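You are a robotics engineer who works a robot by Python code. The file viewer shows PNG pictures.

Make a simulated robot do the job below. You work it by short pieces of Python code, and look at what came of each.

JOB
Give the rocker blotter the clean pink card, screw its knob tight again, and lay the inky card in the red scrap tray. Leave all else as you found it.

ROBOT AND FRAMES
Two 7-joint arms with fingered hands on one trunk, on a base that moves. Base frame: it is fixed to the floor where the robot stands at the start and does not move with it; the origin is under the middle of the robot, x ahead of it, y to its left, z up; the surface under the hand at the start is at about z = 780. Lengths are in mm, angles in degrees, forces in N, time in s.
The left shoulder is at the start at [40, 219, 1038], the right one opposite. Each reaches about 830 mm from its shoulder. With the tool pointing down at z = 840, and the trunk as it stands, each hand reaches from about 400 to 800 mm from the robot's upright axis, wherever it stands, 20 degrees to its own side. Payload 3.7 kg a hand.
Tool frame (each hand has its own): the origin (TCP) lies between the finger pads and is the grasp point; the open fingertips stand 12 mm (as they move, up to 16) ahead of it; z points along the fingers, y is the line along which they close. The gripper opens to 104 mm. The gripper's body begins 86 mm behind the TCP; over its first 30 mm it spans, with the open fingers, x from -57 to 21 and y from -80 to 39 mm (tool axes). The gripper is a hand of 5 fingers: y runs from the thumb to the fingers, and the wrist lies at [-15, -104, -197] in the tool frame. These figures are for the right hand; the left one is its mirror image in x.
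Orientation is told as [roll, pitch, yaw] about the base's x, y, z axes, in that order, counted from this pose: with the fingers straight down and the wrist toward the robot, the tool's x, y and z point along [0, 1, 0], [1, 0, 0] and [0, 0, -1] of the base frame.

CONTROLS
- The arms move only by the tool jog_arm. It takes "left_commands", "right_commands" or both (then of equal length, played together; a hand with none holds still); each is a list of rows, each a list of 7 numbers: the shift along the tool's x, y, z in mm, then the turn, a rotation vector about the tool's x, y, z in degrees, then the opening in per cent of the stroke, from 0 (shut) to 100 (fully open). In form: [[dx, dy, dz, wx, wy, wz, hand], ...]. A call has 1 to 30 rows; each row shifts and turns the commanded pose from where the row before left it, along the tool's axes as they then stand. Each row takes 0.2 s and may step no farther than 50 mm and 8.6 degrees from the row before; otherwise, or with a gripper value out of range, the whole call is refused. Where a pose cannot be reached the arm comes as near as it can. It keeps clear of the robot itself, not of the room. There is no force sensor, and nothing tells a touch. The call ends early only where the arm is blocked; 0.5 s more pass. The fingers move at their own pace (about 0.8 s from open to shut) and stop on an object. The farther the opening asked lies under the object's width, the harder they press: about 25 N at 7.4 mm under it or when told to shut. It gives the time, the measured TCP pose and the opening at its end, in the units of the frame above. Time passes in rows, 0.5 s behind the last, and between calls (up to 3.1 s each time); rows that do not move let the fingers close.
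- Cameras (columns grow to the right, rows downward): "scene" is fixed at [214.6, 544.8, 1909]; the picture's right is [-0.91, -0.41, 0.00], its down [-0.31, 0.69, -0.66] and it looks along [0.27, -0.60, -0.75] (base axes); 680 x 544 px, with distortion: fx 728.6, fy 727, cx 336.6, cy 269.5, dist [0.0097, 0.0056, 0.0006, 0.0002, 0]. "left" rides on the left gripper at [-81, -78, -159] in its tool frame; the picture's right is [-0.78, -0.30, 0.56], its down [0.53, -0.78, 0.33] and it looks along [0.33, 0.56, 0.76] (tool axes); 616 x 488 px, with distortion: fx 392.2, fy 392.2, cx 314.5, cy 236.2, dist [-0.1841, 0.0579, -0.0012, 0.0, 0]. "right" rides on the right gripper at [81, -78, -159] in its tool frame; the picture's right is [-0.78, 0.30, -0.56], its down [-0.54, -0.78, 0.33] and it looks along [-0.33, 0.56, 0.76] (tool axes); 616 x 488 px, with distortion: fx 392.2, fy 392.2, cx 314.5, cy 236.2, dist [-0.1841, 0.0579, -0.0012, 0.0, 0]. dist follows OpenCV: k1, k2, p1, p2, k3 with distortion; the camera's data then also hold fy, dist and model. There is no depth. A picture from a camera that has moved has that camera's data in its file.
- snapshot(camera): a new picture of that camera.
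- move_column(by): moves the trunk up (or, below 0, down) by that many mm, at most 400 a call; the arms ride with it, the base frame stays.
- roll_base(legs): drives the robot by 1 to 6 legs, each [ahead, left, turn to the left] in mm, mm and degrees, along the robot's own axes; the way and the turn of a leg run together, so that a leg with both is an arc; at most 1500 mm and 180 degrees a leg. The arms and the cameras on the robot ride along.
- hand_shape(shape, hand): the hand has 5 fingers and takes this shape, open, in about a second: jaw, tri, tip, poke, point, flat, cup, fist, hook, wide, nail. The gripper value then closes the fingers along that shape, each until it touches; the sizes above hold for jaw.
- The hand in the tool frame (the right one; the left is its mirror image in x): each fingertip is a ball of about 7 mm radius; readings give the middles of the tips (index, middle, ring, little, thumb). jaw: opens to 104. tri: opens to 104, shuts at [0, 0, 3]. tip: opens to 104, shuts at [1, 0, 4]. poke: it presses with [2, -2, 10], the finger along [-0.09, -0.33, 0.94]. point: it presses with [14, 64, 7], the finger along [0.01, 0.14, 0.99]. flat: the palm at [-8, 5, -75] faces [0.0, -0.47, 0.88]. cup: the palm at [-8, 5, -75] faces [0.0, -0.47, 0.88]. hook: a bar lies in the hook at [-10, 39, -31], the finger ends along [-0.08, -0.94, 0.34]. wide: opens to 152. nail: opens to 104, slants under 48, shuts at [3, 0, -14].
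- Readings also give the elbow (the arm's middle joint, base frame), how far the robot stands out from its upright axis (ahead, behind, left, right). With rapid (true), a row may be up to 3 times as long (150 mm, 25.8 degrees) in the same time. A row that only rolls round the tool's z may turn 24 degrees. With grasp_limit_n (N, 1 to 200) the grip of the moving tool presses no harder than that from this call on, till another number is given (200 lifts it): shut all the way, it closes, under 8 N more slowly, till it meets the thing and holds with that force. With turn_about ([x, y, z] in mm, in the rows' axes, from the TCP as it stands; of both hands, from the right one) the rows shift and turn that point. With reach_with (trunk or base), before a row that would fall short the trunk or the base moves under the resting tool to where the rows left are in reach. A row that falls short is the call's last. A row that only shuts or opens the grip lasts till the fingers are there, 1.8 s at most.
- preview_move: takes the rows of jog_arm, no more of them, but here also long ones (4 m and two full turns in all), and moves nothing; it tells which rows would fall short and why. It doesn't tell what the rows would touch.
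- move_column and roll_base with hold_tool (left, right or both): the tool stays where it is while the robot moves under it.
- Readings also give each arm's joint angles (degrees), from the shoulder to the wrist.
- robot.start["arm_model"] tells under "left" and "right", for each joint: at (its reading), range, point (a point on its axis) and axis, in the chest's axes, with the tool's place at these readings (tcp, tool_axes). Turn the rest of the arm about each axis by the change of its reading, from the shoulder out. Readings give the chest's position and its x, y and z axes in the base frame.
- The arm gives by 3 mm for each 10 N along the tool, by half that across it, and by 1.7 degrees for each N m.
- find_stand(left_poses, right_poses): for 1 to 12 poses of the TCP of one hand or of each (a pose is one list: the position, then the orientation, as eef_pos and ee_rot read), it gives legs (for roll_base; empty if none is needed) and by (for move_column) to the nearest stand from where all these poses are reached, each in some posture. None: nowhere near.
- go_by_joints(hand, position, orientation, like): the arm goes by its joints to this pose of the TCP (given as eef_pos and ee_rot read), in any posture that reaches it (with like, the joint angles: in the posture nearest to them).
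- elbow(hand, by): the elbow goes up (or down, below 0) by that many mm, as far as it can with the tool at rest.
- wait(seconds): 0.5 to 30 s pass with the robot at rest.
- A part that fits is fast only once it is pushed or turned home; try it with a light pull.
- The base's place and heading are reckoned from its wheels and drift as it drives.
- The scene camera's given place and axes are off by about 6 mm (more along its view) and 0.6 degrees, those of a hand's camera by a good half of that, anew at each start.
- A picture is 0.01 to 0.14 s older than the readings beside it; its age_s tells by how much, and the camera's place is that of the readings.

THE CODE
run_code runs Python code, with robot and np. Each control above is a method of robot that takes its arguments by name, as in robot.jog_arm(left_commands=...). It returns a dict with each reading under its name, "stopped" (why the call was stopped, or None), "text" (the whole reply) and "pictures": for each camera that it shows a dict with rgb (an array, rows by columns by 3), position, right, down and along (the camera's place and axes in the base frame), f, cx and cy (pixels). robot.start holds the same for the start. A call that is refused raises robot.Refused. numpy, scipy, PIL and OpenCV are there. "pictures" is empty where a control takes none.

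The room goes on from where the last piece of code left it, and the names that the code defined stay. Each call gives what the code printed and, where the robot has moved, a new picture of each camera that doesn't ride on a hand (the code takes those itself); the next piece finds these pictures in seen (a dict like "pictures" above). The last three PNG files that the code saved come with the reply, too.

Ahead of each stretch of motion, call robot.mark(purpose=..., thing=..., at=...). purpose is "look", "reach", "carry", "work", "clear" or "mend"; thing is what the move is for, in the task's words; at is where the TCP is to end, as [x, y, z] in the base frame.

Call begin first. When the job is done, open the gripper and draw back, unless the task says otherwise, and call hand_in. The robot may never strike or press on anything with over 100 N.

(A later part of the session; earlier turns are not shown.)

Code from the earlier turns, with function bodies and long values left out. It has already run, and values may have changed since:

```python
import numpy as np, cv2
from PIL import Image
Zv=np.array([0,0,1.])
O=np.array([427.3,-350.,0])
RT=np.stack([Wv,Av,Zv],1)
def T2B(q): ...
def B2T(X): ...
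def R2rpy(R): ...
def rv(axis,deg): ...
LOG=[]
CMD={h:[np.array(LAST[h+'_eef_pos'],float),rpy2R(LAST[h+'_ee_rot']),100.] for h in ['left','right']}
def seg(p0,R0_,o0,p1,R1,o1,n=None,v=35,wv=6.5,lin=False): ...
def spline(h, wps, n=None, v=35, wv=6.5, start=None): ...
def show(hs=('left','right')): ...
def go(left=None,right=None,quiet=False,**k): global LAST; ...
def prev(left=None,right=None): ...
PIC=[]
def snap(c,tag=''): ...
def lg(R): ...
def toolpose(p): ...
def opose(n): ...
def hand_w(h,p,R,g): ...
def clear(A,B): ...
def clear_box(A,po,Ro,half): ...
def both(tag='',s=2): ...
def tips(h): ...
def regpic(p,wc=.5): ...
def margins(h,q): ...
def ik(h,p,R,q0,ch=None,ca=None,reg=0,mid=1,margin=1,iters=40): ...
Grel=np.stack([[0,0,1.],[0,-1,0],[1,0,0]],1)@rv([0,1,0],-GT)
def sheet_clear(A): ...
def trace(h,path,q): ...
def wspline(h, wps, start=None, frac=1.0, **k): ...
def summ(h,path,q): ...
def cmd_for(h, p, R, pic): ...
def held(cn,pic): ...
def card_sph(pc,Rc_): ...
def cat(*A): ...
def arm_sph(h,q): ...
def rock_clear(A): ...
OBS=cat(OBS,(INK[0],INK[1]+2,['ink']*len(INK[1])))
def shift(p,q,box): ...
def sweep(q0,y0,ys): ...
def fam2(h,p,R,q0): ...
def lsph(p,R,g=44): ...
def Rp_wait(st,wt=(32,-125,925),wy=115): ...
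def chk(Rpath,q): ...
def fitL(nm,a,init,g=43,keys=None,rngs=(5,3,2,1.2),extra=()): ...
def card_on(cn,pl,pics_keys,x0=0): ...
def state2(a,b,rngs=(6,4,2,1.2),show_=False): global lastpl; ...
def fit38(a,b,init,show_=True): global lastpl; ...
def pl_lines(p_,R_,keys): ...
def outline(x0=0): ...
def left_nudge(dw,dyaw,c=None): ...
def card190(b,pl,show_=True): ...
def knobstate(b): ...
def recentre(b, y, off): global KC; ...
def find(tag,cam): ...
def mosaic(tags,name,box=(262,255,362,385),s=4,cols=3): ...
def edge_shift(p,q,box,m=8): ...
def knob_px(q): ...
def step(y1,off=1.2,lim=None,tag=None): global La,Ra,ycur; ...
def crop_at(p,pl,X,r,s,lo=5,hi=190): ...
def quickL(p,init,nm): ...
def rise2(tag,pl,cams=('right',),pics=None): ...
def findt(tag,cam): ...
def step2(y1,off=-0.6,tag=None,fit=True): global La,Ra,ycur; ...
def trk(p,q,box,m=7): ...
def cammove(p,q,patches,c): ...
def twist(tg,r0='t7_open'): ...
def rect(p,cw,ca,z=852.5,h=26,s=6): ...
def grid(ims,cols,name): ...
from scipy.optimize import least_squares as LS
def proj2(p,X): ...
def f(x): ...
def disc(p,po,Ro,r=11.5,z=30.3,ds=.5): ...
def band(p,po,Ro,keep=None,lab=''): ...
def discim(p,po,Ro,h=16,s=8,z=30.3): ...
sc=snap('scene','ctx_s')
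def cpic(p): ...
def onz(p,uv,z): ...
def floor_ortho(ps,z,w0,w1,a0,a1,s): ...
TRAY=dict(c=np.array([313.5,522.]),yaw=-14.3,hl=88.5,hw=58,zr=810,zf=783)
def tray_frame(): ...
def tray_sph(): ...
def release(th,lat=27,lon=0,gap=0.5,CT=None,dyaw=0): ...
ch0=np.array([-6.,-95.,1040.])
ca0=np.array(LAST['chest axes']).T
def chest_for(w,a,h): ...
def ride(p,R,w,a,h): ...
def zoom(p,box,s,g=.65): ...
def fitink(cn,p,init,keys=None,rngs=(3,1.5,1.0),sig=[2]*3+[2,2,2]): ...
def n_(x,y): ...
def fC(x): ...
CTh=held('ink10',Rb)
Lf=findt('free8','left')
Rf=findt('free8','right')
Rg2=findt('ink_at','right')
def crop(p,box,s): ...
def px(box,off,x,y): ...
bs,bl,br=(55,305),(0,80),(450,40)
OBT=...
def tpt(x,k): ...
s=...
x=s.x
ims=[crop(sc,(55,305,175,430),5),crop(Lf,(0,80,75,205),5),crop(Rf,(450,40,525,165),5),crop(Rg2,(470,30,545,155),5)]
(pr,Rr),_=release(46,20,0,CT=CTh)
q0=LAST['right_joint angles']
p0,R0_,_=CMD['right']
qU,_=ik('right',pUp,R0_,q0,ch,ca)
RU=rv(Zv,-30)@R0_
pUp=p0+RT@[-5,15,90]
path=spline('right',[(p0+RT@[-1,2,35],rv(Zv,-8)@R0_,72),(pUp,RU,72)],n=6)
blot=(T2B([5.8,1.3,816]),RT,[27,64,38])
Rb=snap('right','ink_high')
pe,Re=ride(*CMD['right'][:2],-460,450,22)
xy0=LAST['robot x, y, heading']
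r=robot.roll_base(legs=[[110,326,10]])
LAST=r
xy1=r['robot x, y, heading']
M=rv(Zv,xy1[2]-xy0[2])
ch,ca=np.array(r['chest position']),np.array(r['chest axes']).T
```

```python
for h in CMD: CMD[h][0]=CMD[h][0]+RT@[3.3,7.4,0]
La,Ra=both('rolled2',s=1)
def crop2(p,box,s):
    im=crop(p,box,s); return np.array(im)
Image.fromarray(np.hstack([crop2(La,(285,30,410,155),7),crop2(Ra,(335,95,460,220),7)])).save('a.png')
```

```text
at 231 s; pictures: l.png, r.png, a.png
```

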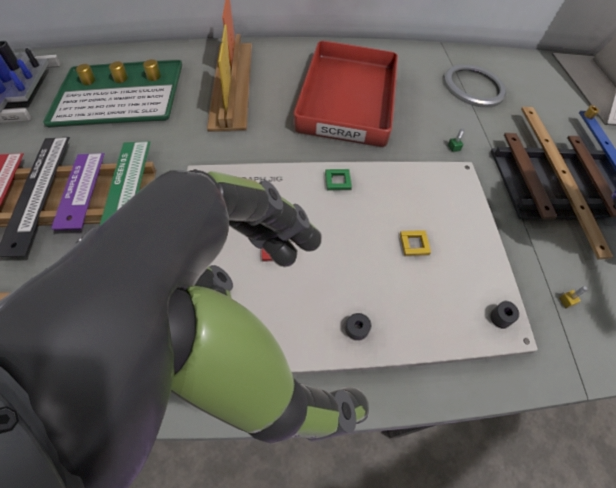

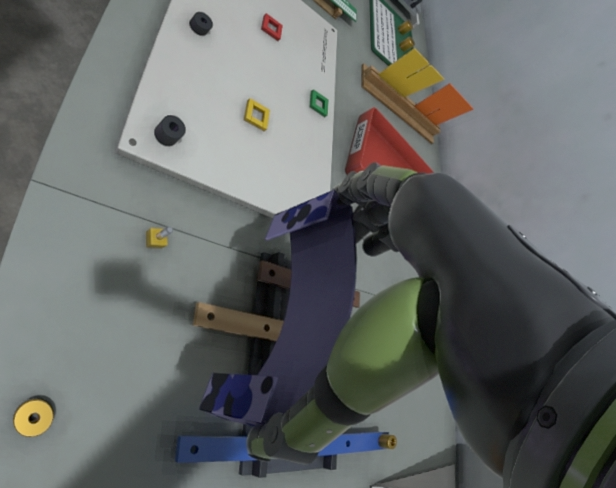

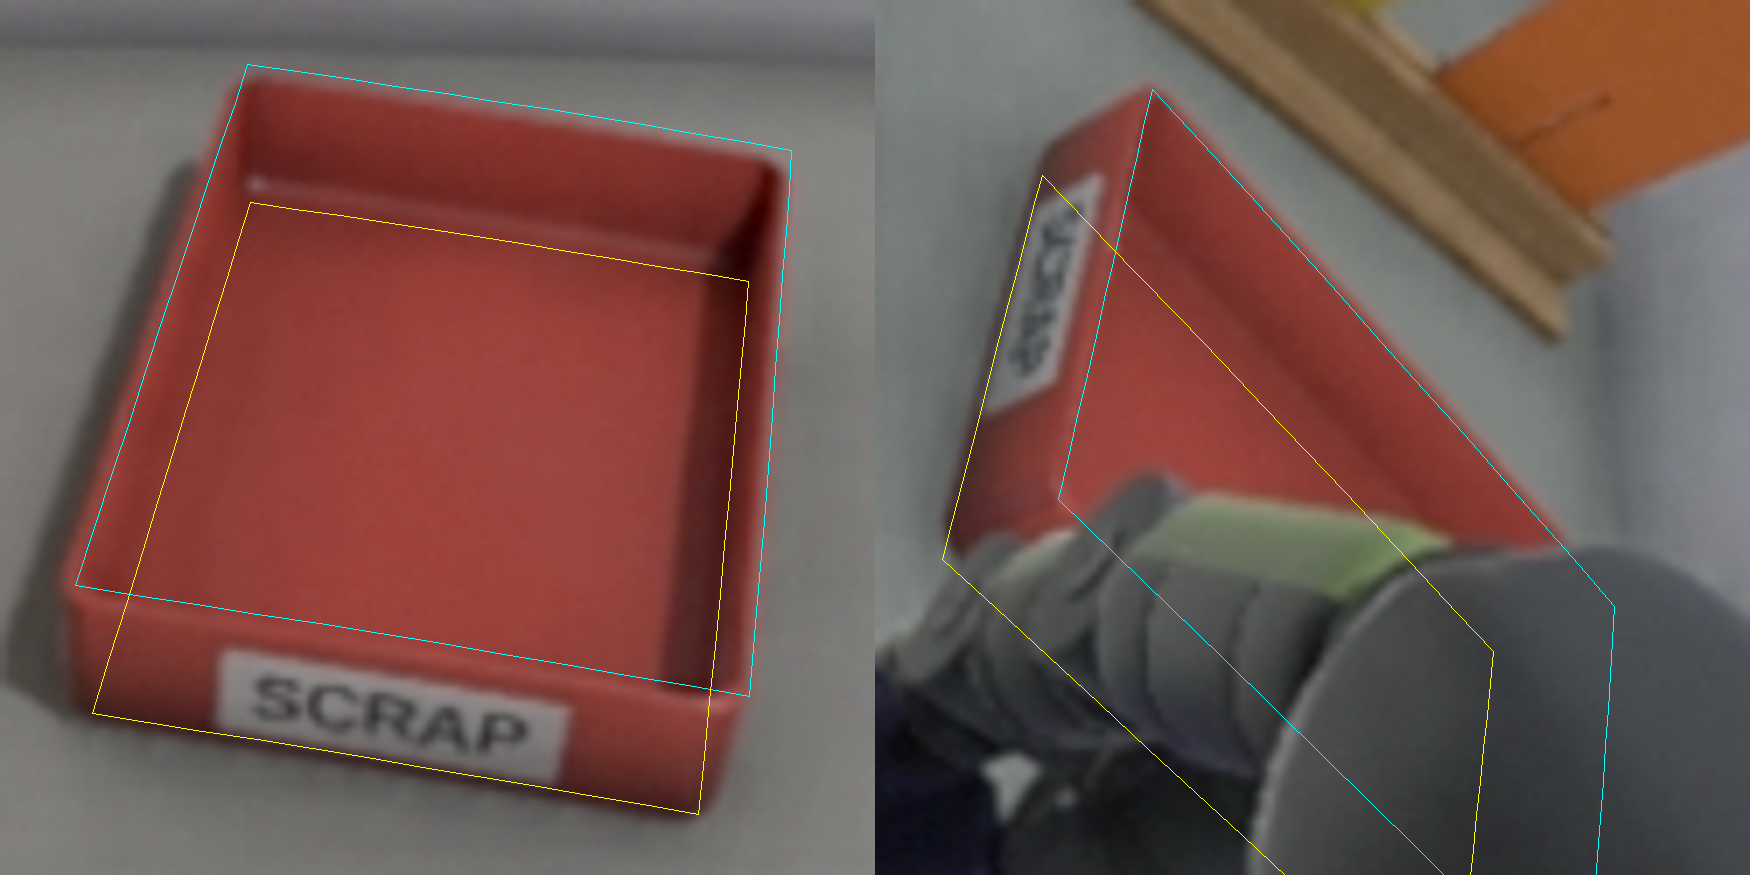

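```python
def px7(box,off,x,y): return np.array([(x-off)/7+box[0]-.5,y/7+box[1]-.5])
bl,br=(285,30),(335,95)
OB2=[(La,(1,1,1),px7(bl,0,236,73)),(La,(1,-1,1),px7(bl,0,796,155)),(La,(-1,-1,1),px7(bl,0,750,713)),(La,(-1,1,1),px7(bl,0,57,596)),(Ra,(-1,1,1),px7(br,875,1152,80))]
s=LS(lambda x:np.r_[np.concatenate([proj2(p,tpt(x,k))[0]-uv for p,k,uv in OB2]),(x[3]-88.5)/1.5,(x[4]-58.5)/1.5,(x[5]-811.5)/2,x[6]-780,x[7]-1],[303,532,-14,88,58,810,780,2]); print(s.x,s.fun.round(1))
x=s.x; TRAY.update(c=x[:2].copy(),yaw=x[2],hl=x[3],hw=x[4],zr=x[5],zf=783); TS_=tray_sph()
tp,tR=toolpose(Ra)
fitink('ink11',Ra,(tp+tR@(CTh[0]+[0,-1.5,0]),tR@CTh[1]),keys=[('arc:-',.15,.45),('tab:++',0,1),('tab:+-',0,1),('tip:+',.08,.7),('cor:-',.3,.9),('arci:+',.4,.7)],rngs=(2.5,1.5,1.0));
CTh=held('ink11',Ra); print(CTh[0],lg(Grel@CTh[1]))
for th,lat,lon in ((45,20,0),(46,18,0),(48,20,0),(48,20,2),(50,22,0)):
    (p,R),(pc_,Rc_)=release(th,lat,lon,CT=CTh); print(th,lat,lon,B2T(p),[clear(hand_w('right',p,R,g),TS_)[:2] for g in (126,140)],'card',clear(card_sph(pc_,Rc_),TS_)[0])
(pr,Rr),_=release(47,19,0,CT=CTh)
prc,Rrc=cmd_for('right',pr,Rr,Ra)
pathB=wspline('right',[(prc+[0,0,48],Rrc,72)],v=32,wv=6.5)
Lh=hand_w('left',CMD['left'][0],CMD['left'][1],72)
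tr=trace('right',pathB,LAST['right_joint angles'])
for (p,R,o),(q,e) in zip(pathB,tr):
    A=cat(hand_w('right',p,R,128),card_sph(p+R@CTh[0],R@CTh[1])); F=arm_sph('right',q)
    print(B2T(p).round(0),q.round(0),'%.1f'%e,'low %.0f'%(A[0][:,2]-A[1]).min(),'tray',clear(A,TS_)[0],'left',clear(cat(A,F),Lh)[0],'fore low %.0f'%(F[0][:,2]-F[1]).min(),'sheet',rock_clear(cat(A,F)))
print(ik('right',prc,Rrc,tr[-1][0],ch,ca))
prev(right=pathB+seg(*pathB[-1],prc,Rrc,72,n=3));
```

```text
[300.98 531.98 -14.98  88.56  59.58 810.75 780.     1.  ] [ 0.3 -0.4 -0.2  0.5 -0.1 -0.6  0.2 -0.4 -0.9 -0.4  0.   0.7 -0.4  0.   0. ]
n 56 median px 0.174 rms 0.315
[  9.26 280.69 913.46] [  1.81   1.43 -15.78]
tips in card [[-23.9, -68.7, -8.9], [-20.4, -54.2, -27.1], [-24.9, -54.3, -42.8], [-47.8, -50.5, -54.5], [-24.8, 70.6, -8.1]]
[16.8   3.92 18.47] [-3.52 -1.53 -1.22]
45 20 0 [297.49 535.42 834.38] [(np.float64(8.8), 'little'), (np.float64(7.4), 'ring')] card 9.9
46 18 0 [296.74 532.63 834.07] [(np.float64(6.1), 'little'), (np.float64(5.7), 'little')] card 12.3
48 20 0 [296.8  532.87 833.39] [(np.float64(5.4), 'little'), (np.float64(5.0), 'little')] card 11.3
48 20 2 [298.74 532.35 833.39] [(np.float64(5.4), 'little'), (np.float64(4.7), 'little')] card 11.3
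50 22 0 [296.87 533.13 832.65] [(np.float64(4.0), 'little'), (np.float64(3.7), 'little')] card 10.3
[ 31. 285. 933.] [105.  87. -88. 116. 102. -66. -19.] 0.0 low 880 tray 220.0 left 266.0 fore low 988 sheet 221.0
[ 43. 299. 931.] [100.  84. -84. 114.  99. -64. -13.] 0.0 low 877 tray 200.6 left 258.6 fore low 988 sheet 207.0
[ 56. 316. 928.] [ 96.  81. -82. 113.  97. -62.  -6.] 0.0 low 874 tray 178.7 left 250.3 fore low 988 sheet 190.0
[ 72. 334. 926.] [ 93.  78. -79. 111.  93. -61.   1.] 0.0 low 870 tray 155.3 left 244.1 fore low 986 sheet 172.0
[ 89. 353. 923.] [ 91.  74. -78. 108.  89. -59.   9.] 0.0 low 866 tray 131.4 left 241.2 fore low 982 sheet 153.0
[107. 373. 920.] [ 88.  70. -76. 105.  85. -58.  17.] 0.0 low 863 tray 108.6 left 243.2 fore low 978 sheet 132.0
[127. 392. 917.] [ 86.  66. -75. 102.  81. -58.  25.] 0.0 low 860 tray 89.1 left 247.7 fore low 973 sheet 111.0
[147. 412. 914.] [ 85.  62. -74.  98.  77. -57.  33.] 0.0 low 857 tray 75.9 left 236.3 fore low 968 sheet 90.0
[168. 430. 911.] [ 84.  58. -73.  94.  73. -57.  41.] 0.0 low 854 tray 65.5 left 225.4 fore low 962 sheet 70.0
[188. 448. 907.] [ 83.  53. -72.  89.  69. -57.  48.] 0.0 low 851 tray 54.4 left 219.2 fore low 956 sheet 50.0
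[208. 465. 903.] [ 82.  49. -71.  84.  65. -57.  55.] 0.0 low 848 tray 43.2 left 217.8 fore low 951 sheet 31.0
[227. 480. 899.] [ 81.  45. -70.  79.  62. -58.  61.] 0.0 low 845 tray 34.3 left 220.5 fore low 946 sheet 10.0
[245. 494. 895.] [ 80.  41. -70.  73.  59. -58.  66.] 0.0 low 842 tray 33.4 left 224.0 fore low 942 sheet -9.0
[262. 506. 891.] [ 80.  37. -69.  68.  57. -58.  70.] 0.0 low 839 tray 33.8 left 228.7 fore low 938 sheet -27.0
[276. 517. 888.] [ 80.  33. -68.  63.  55. -57.  74.] 0.0 low 836 tray 35.6 left 231.2 fore low 936 sheet -42.0
[288. 526. 884.] [ 80.  29. -67.  57.  53. -57.  76.] 0.0 low 833 tray 38.5 left 227.8 fore low 935 sheet -56.0
[298. 533. 882.] [ 80.  27. -66.  53.  52. -57.  78.] 0.0 low 830 tray 40.3 left 223.3 fore low 934 sheet -66.0
(array([ 74.16,  25.58, -62.79,  51.86,  47.34, -53.08,  78.51]), np.float64(2.2914314707516465e-13))
every row is in reach
right fingertips at the last pose, as now bent (base frame): [[938.0, 23.0, 839.0], [920.0, 24.0, 823.0], [912.0, 12.0, 816.0], [896.0, -6.0, 822.0], [822.0, 100.0, 840.0]]
at 231 s; pictures: scene, b.png
```

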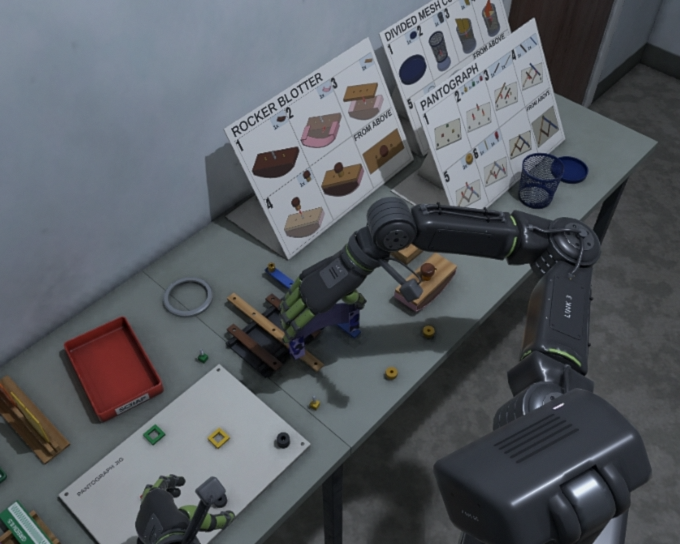

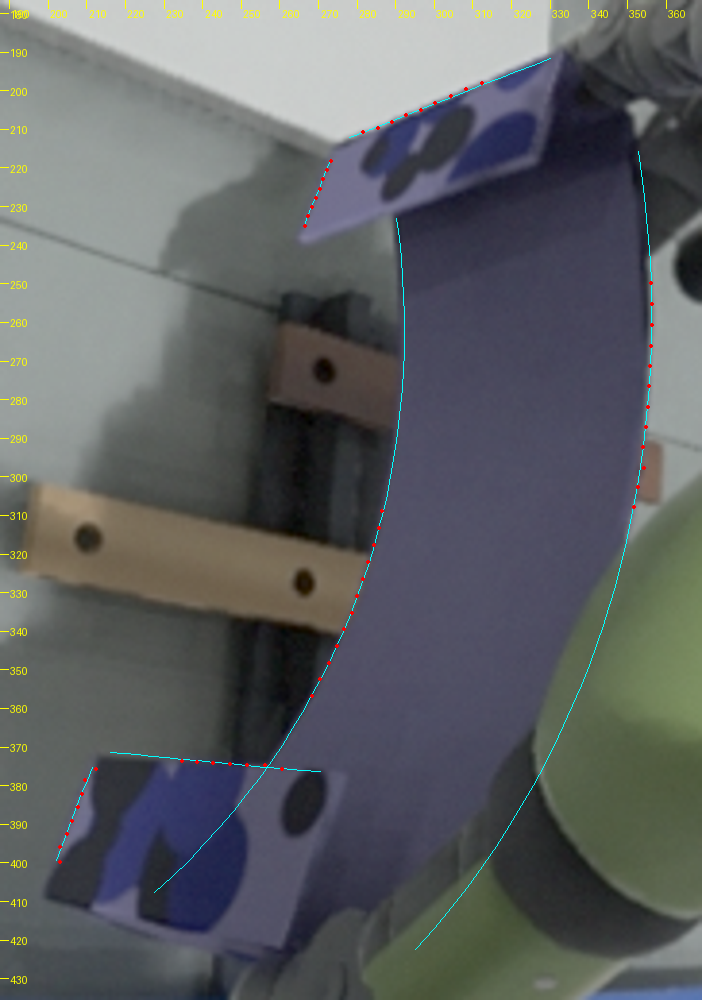

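```python
(pr,Rr),_=release(45,20.5,0,CT=CTh)
prc,Rrc=cmd_for('right',pr,Rr,Ra)
pathB=wspline('right',[(prc+[0,0,44],Rrc,72)],v=32,wv=6.5)
robot.mark(purpose='carry',thing='inky card, into the red scrap tray',at=[round(float(v),1) for v in prc])
go(right=pathB,grasp_limit_n=12)
La,Ra=both('over_tray')
print(LAST['right_fingertips'])
tp,tR=toolpose(Ra)
fitink('ink12',Ra,(tp+tR@CTh[0],tR@CTh[1]),keys=[('arc:-',.15,.45),('tab:++',0,1),('tab:+-',0,1),('tip:+',.08,.7),('cor:-',.3,.9),('arci:+',.4,.7)],rngs=(2.5,1.5,1.0));
CT2=held('ink12',Ra); print(CT2[0],lg(Grel@CT2[1]))
Image.fromarray(np.hstack([crop2(La,(270,0,430,160),5),crop2(Ra,(130,120,530,488+32),2)[:800] if False else np.array(crop(Ra,(130,88,530,488),2))])).save('a.png')
```

```text
right T [295.12 536.9  880.  ] err [-3.82  0.68  1.75] rot err [-0.04  0.26  0.44] open 118.3 q [93.1, 27.3, -95.9, 52.4, 70.7, -48.1, 85.1]
[[7.2, 72.5, -5.4], [-9.7, 59.7, 3.3], [-27.0, 60.2, 0.8], [-43.2, 56.7, -19.2], [-0.1, -66.5, -1.9]]
n 55 median px 0.14 rms 0.263
[306.93 559.27 873.2 ] [ 40.09  31.16 -98.83]
tips in card [[-23.9, -68.8, -10.1], [-18.8, -54.8, -27.5], [-24.6, -54.3, -44.0], [-47.4, -50.4, -55.8], [-24.1, 70.4, -9.0]]
[17.59  3.61 18.03] [-3.65 -1.15 -0.99]
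at 235 s; pictures: scene, r.png, b.png, a.png
```

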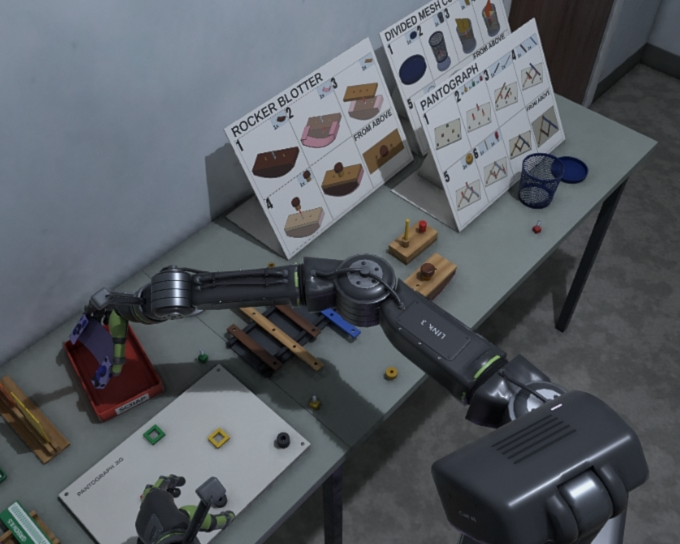

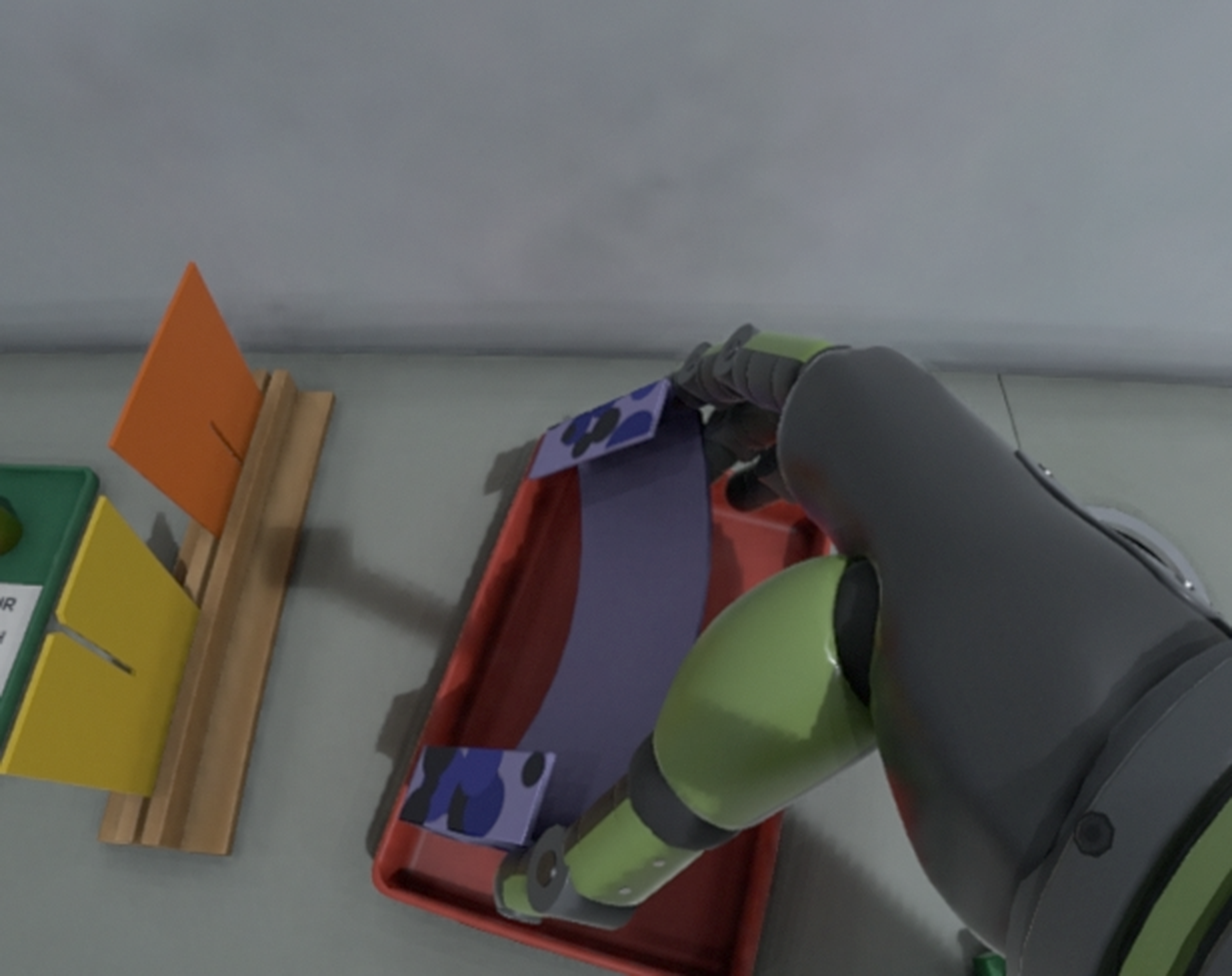

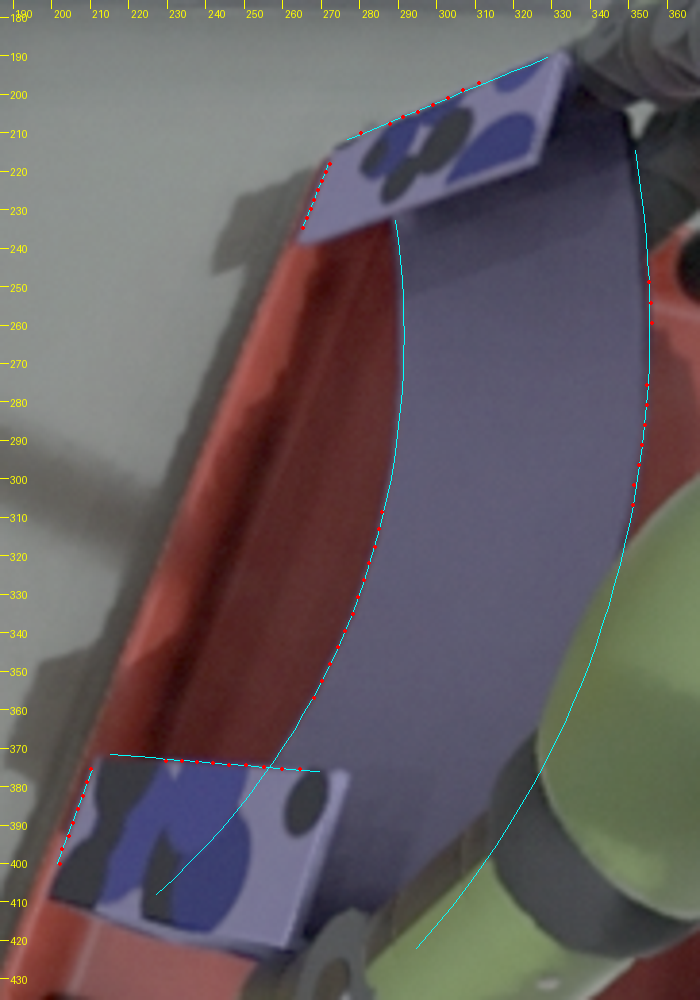

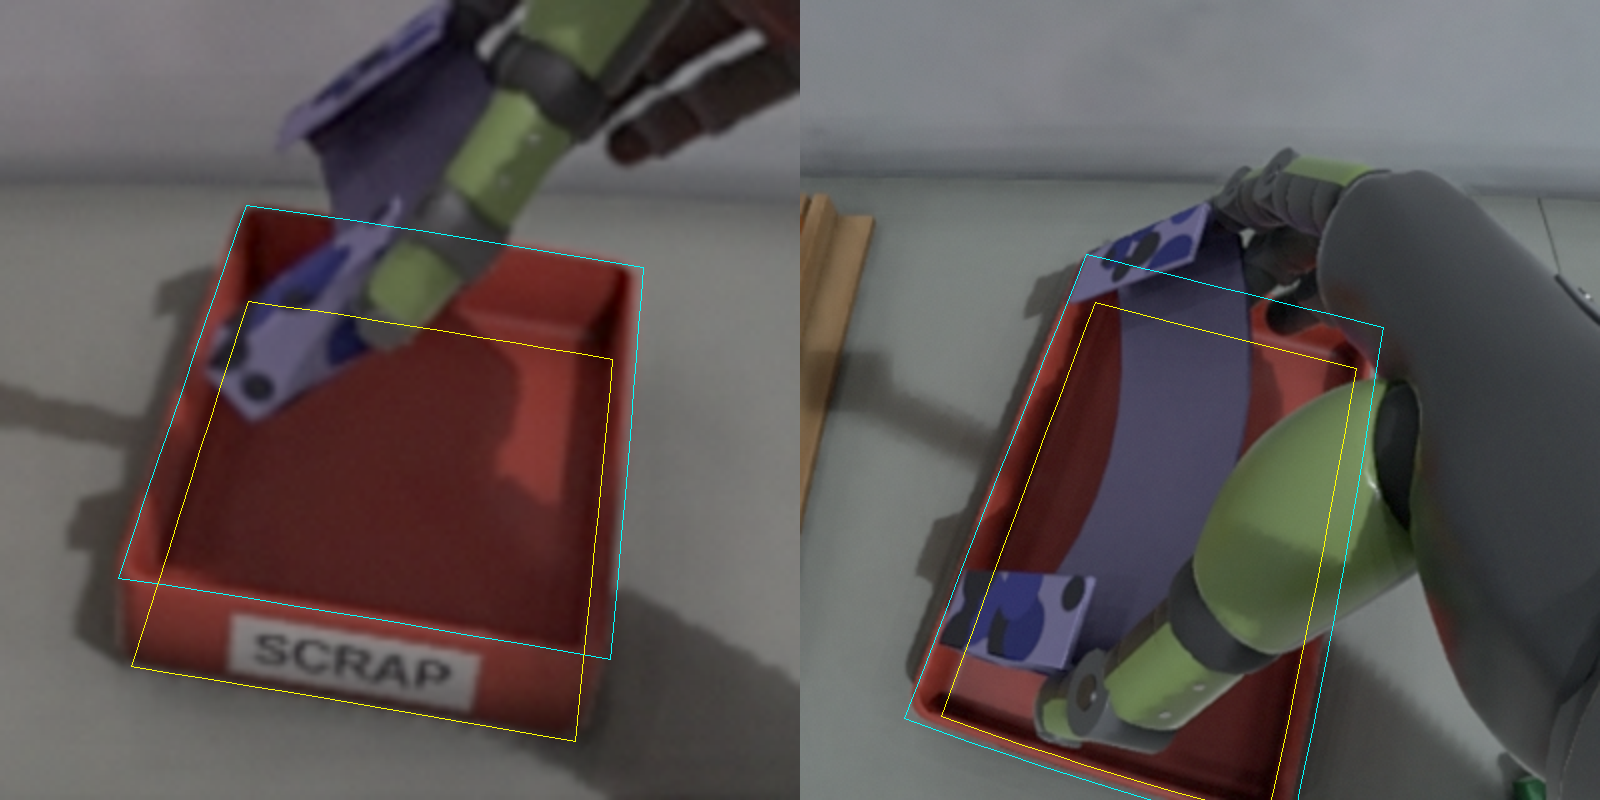

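```python
(pr,Rr),(pcr,Rcr)=release(45,20.5,-1,gap=0.2,CT=CT2)
prc,Rrc=cmd_for('right',pr,Rr,Ra)
T100=np.array([[6.1,82.4,-12.9],[-10.8,81.1,-12.3],[-27.2,82.1,-15.8],[-45.1,74.6,-35.2],[1.5,-83.3,-15.3]]); Tn=tips('right')
for u in (0,.25,.5,.75,1):
    T_=pr+(Tn*(1-u)+T100*u)@Rr.T; print(u,[clear((T_[i:i+1],np.array([7.5]),['t']),TS_)[0] for i in range(5)])
print('model',[clear(hand_w('right',pr,Rr,g),TS_)[:2] for g in (120,135)],'card',clear(card_sph(pcr,Rcr),TS_)[0],B2T(prc-CMD['right'][0]+O))
path=seg(CMD['right'][0],CMD['right'][1],72,prc,Rrc,72,n=5)
prev(right=path)
robot.mark(purpose='carry',thing='inky card, into the red scrap tray',at=[round(float(v),1) for v in prc])
go(right=path,grasp_limit_n=12)
La,Ra=both('in_tray')
tp,tR=toolpose(Ra)
fitink('ink13',Ra,(tp+tR@CT2[0],tR@CT2[1]),keys=[('arc:-',.15,.45),('tab:++',0,1),('tab:+-',0,1),('tip:+',.08,.7),('cor:-',.3,.9),('arci:+',.4,.7)],rngs=(2.5,1.5,1.0));
CT3=held('ink13',Ra); print(CT3[0],lg(Grel@CT3[1]),'lowest',card_sph(*opose('ink13'))[0][:,2].min())
Image.fromarray(np.hstack([crop2(La,(270,0,430,160),5),np.array(crop(Ra,(130,88,530,488),2))])).save('a.png')
```

```text
0 [np.float64(25.1), np.float64(26.3), np.float64(24.9), np.float64(8.5), np.float64(24.0)]
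0.25 [np.float64(24.8), np.float64(22.6), np.float64(20.2), np.float64(9.0), np.float64(25.3)]
0.5 [np.float64(24.8), np.float64(19.6), np.float64(16.0), np.float64(10.3), np.float64(27.4)]
0.75 [np.float64(25.0), np.float64(17.7), np.float64(13.0), np.float64(12.3), np.float64(30.0)]
1 [np.float64(25.5), np.float64(17.1), np.float64(11.6), np.float64(14.8), np.float64(33.1)]
model [(np.float64(8.2), 'little'), (np.float64(7.8), 'little')] card 9.4 [ -0.09  -0.95 -45.81]
every row is in reach
right fingertips at the last pose, as now bent (base frame): [[938.0, 25.0, 839.0], [921.0, 26.0, 822.0], [912.0, 13.0, 815.0], [896.0, -5.0, 822.0], [823.0, 103.0, 839.0]]
right T [295.21 535.98 833.3 ] err [-3.63  0.72  0.86] rot err [0.22 0.2  0.3 ] open 118.3 q [87.3, 27.6, -95.7, 52.6, 65.7, -42.8, 89.3]
n 55 median px 0.087 rms 0.246
[307.17 558.5  827.87] [ 40.74  32.15 -98.93]
tips in card [[-24.2, -68.9, -10.2], [-18.9, -55.0, -27.6], [-24.7, -54.5, -44.1], [-47.4, -50.5, -56.0], [-23.0, 70.4, -9.8]]
[17.89  3.32 17.59] [-3.37 -1.01 -0.41] lowest 783.294011217431
at 237 s; pictures: scene, r.png, b.png, a.png
```

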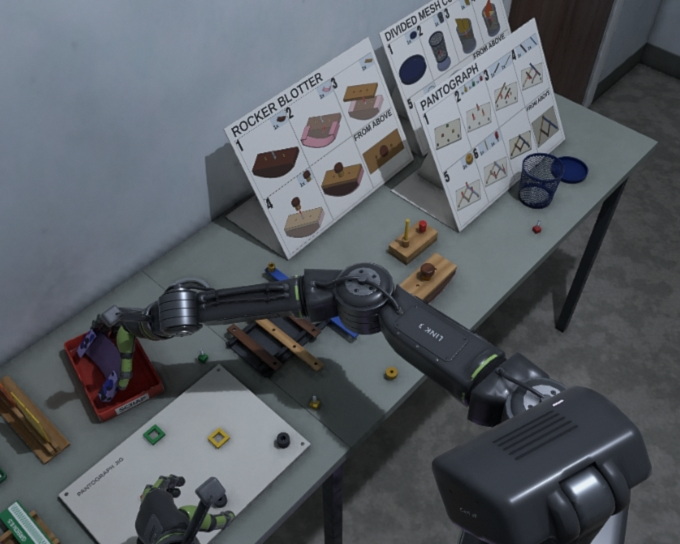

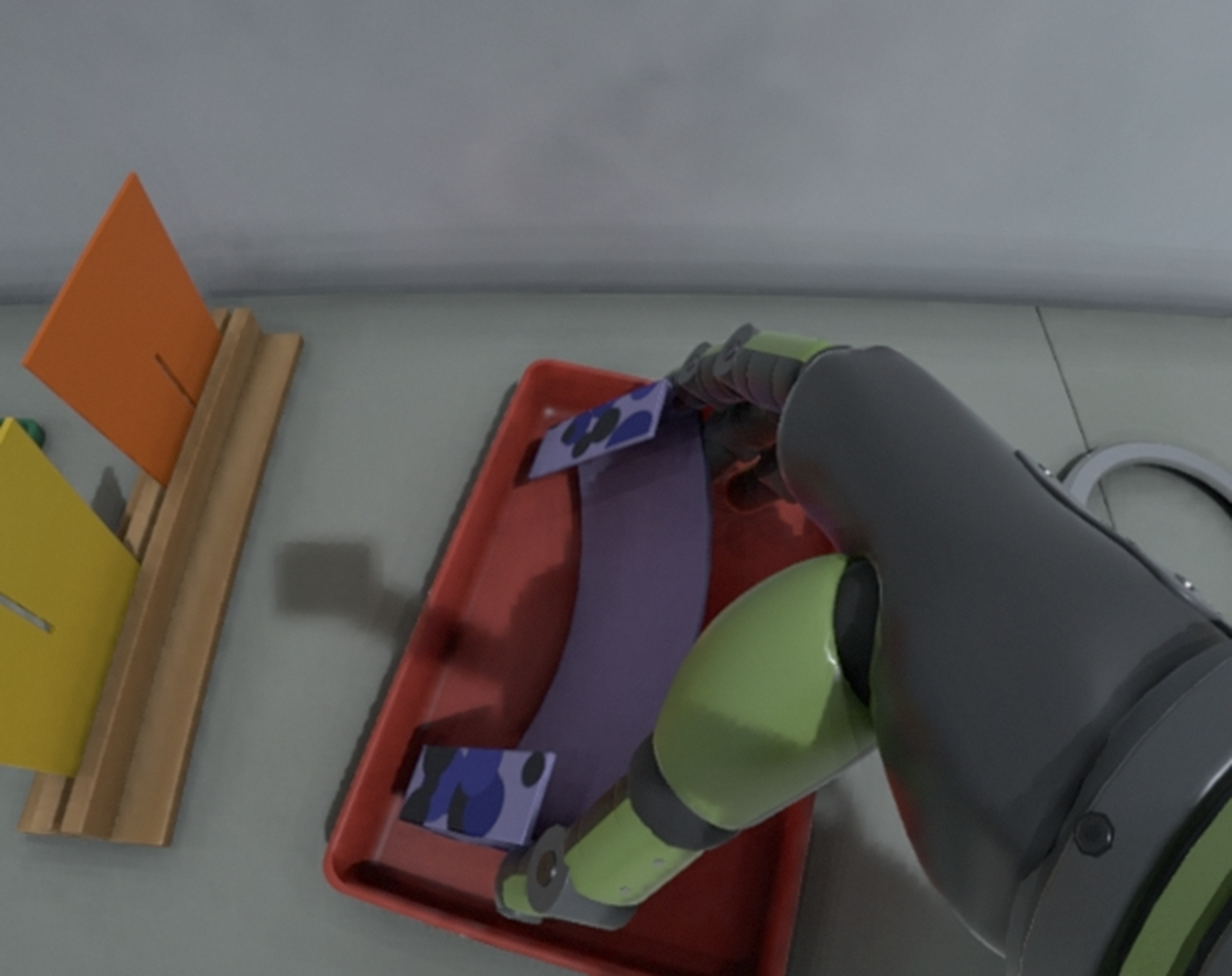

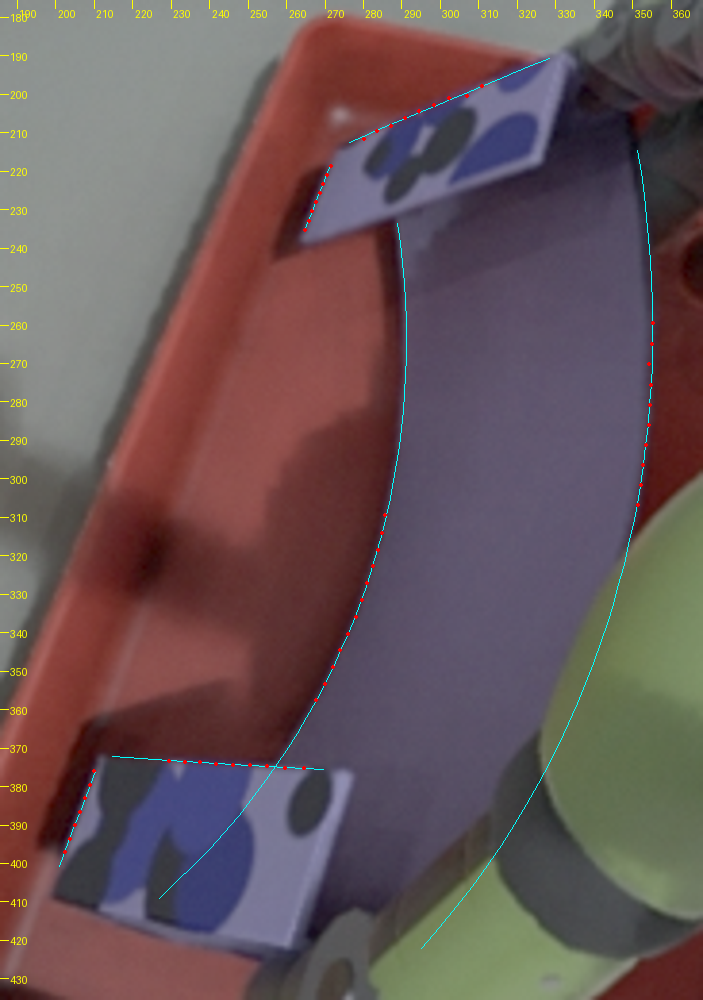

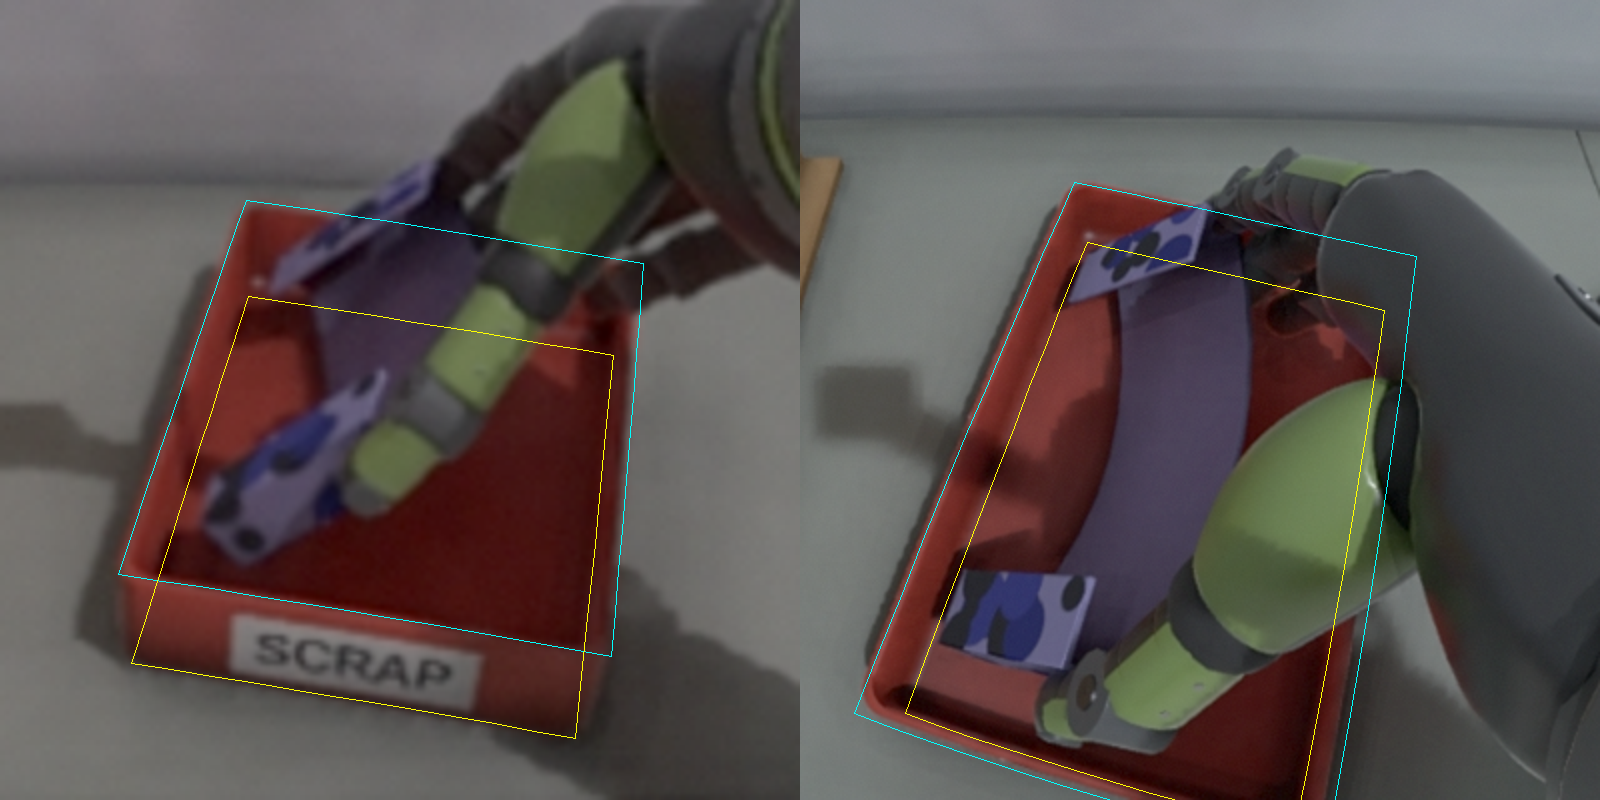

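```python
p0,R0_,_=CMD['right']; p1=p0+[0,0,-0.8]
pEnd=T2B([140,400,965])
path=[(p1,R0_,72),(p1,R0_,100),(p1,R0_,100)]+spline('right',[(p1+RT@[-3,-8,40],R0_,100),(p1+RT@[-35,-40,90],R0_,100),(pEnd,R0_,100)],start=(p1,R0_,100),n=10)
prev(right=path)
robot.mark(purpose='clear',thing='inky card',at=[round(float(v),1) for v in pEnd])
go(right=path)
La,Ra=both('done1')
Image.fromarray(crop2(La,(270,0,430,160),6)).save('a.png')
```

```text
every row is in reach
right fingertips at the last pose, as now bent (base frame): [[746.0, -55.0, 971.0], [728.0, -54.0, 955.0], [720.0, -67.0, 947.0], [704.0, -85.0, 954.0], [630.0, 23.0, 971.0]]
right T [138.06 399.82 967.7 ] err [-1.94 -0.18  2.7 ] rot err [0.32 0.17 0.3 ] open 150.8 q [104.4, 65.6, -91.8, 109.3, 65.9, -66.1, 100.3]
at 242 s; pictures: scene, l.png, r.png, a.png
```

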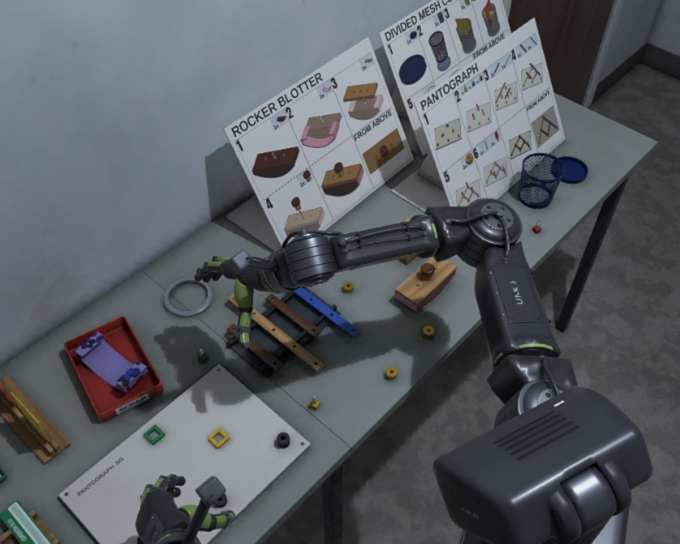

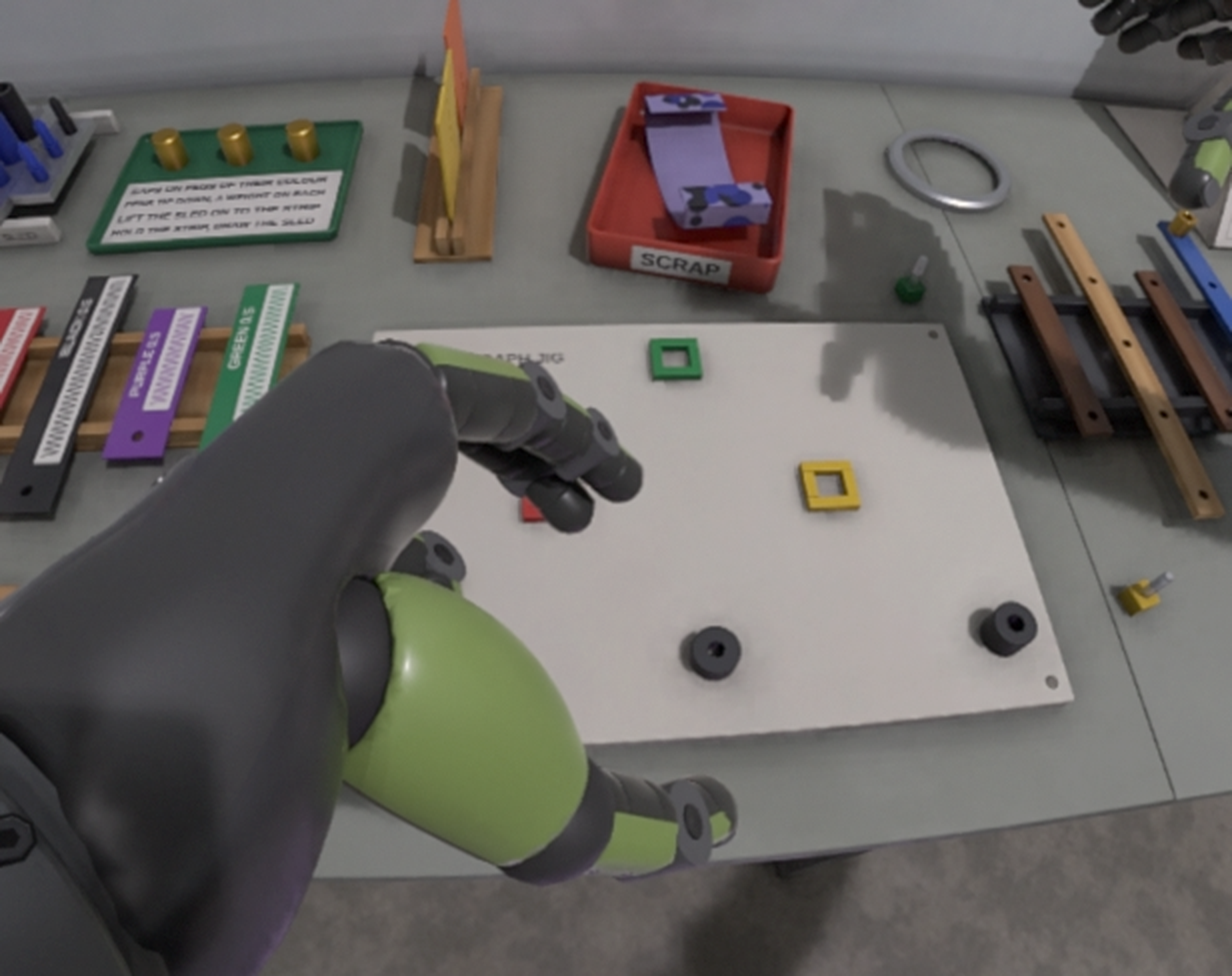

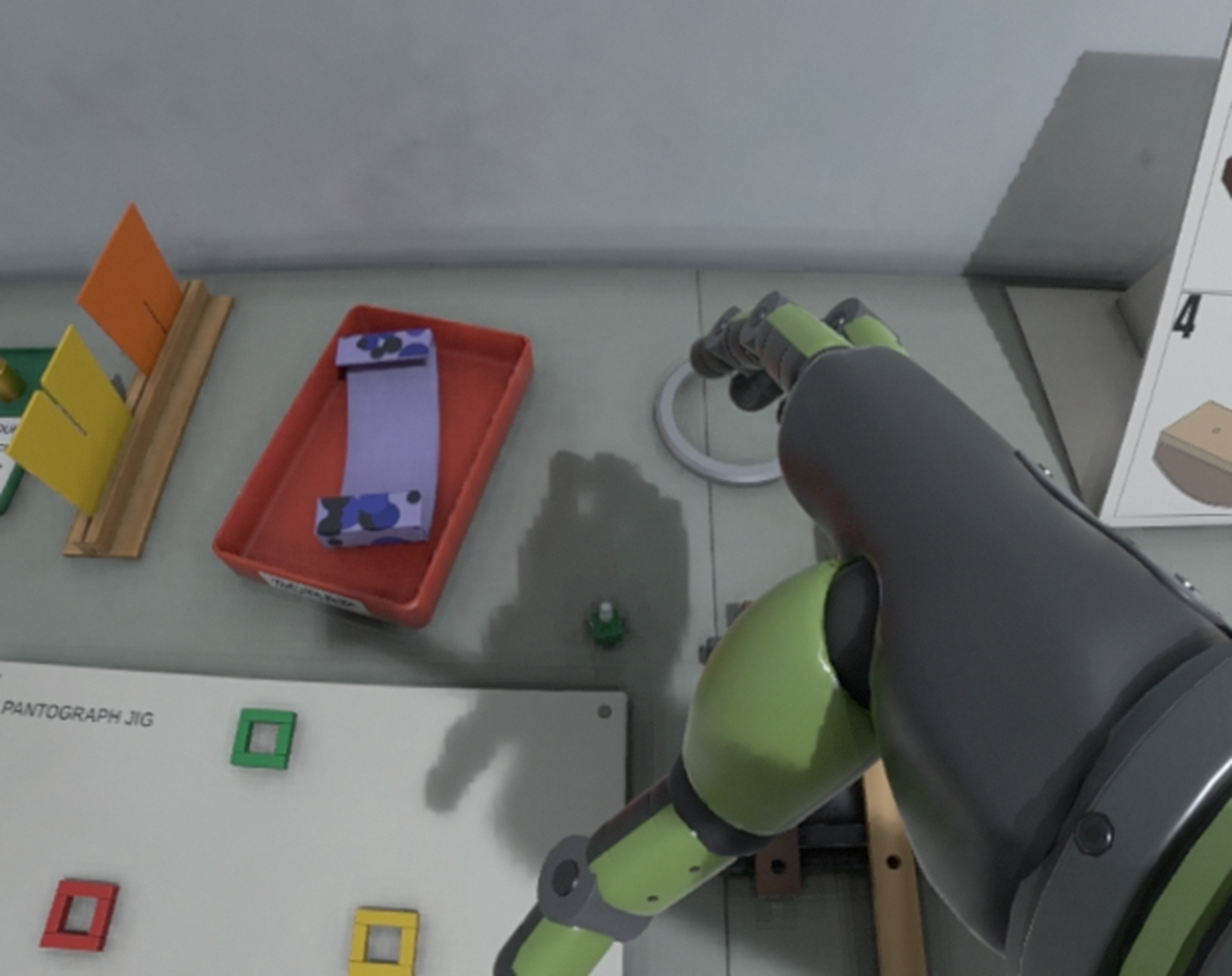

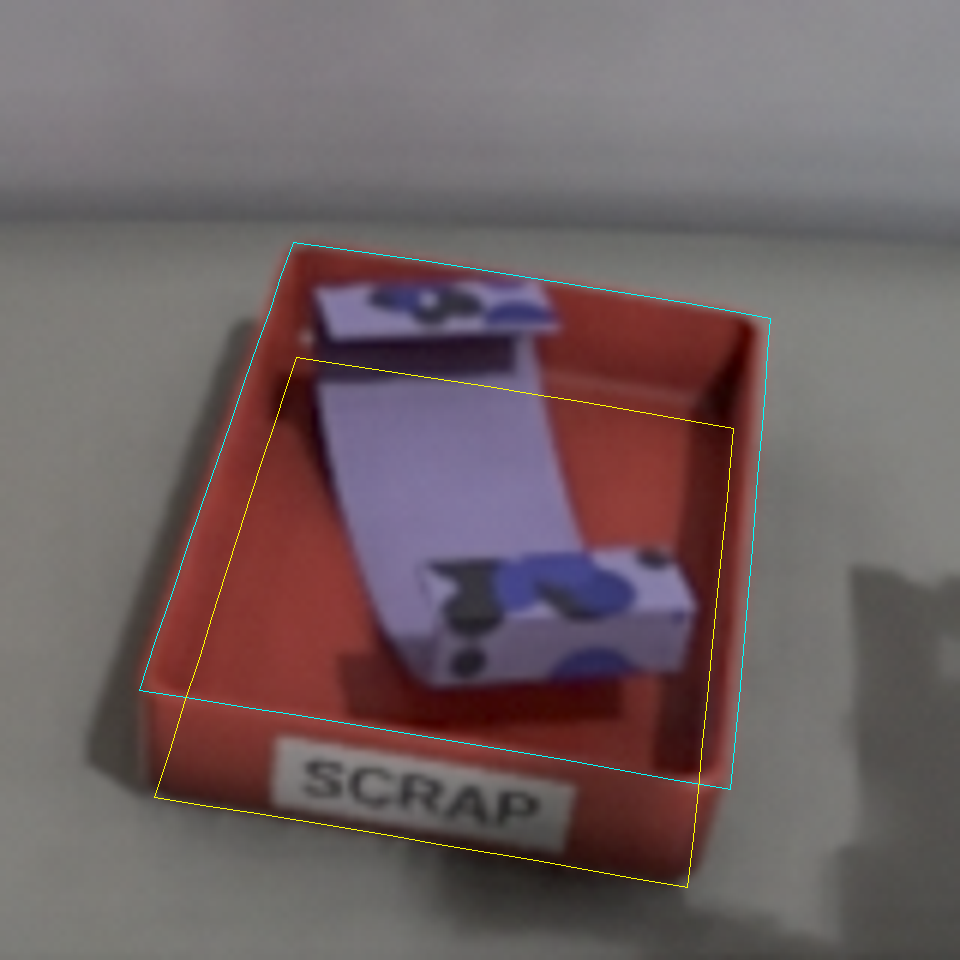

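```python
s1=snap('scene','final'); s0=PIC[0]
l2=snap('left','final'); r2=snap('right','final')
print('card px between pictures',trk(Ra,r2,(155,240,220,278)),trk(La,l2,(335,88,390,118)))
Image.fromarray(np.hstack([zoom(s0,(0,100,680,544),2,.75)[:, :],]) ).save('a.png')
Image.fromarray(zoom(s1,(0,100,680,544),2,.75)).save('b.png')
Image.fromarray(np.hstack([zoom(s0,(330,200,500,390),5,.7),zoom(s1,(330,200,500,390),5,.7)])).save('c.png')
```

```text
card px between pictures (array([-0.17, -0.59], dtype=float32), 0.9973644916666287) (array([0.16, 0.89], dtype=float32), 0.997757545803692)
at 242 s; pictures: a.png, b.png, c.png
```

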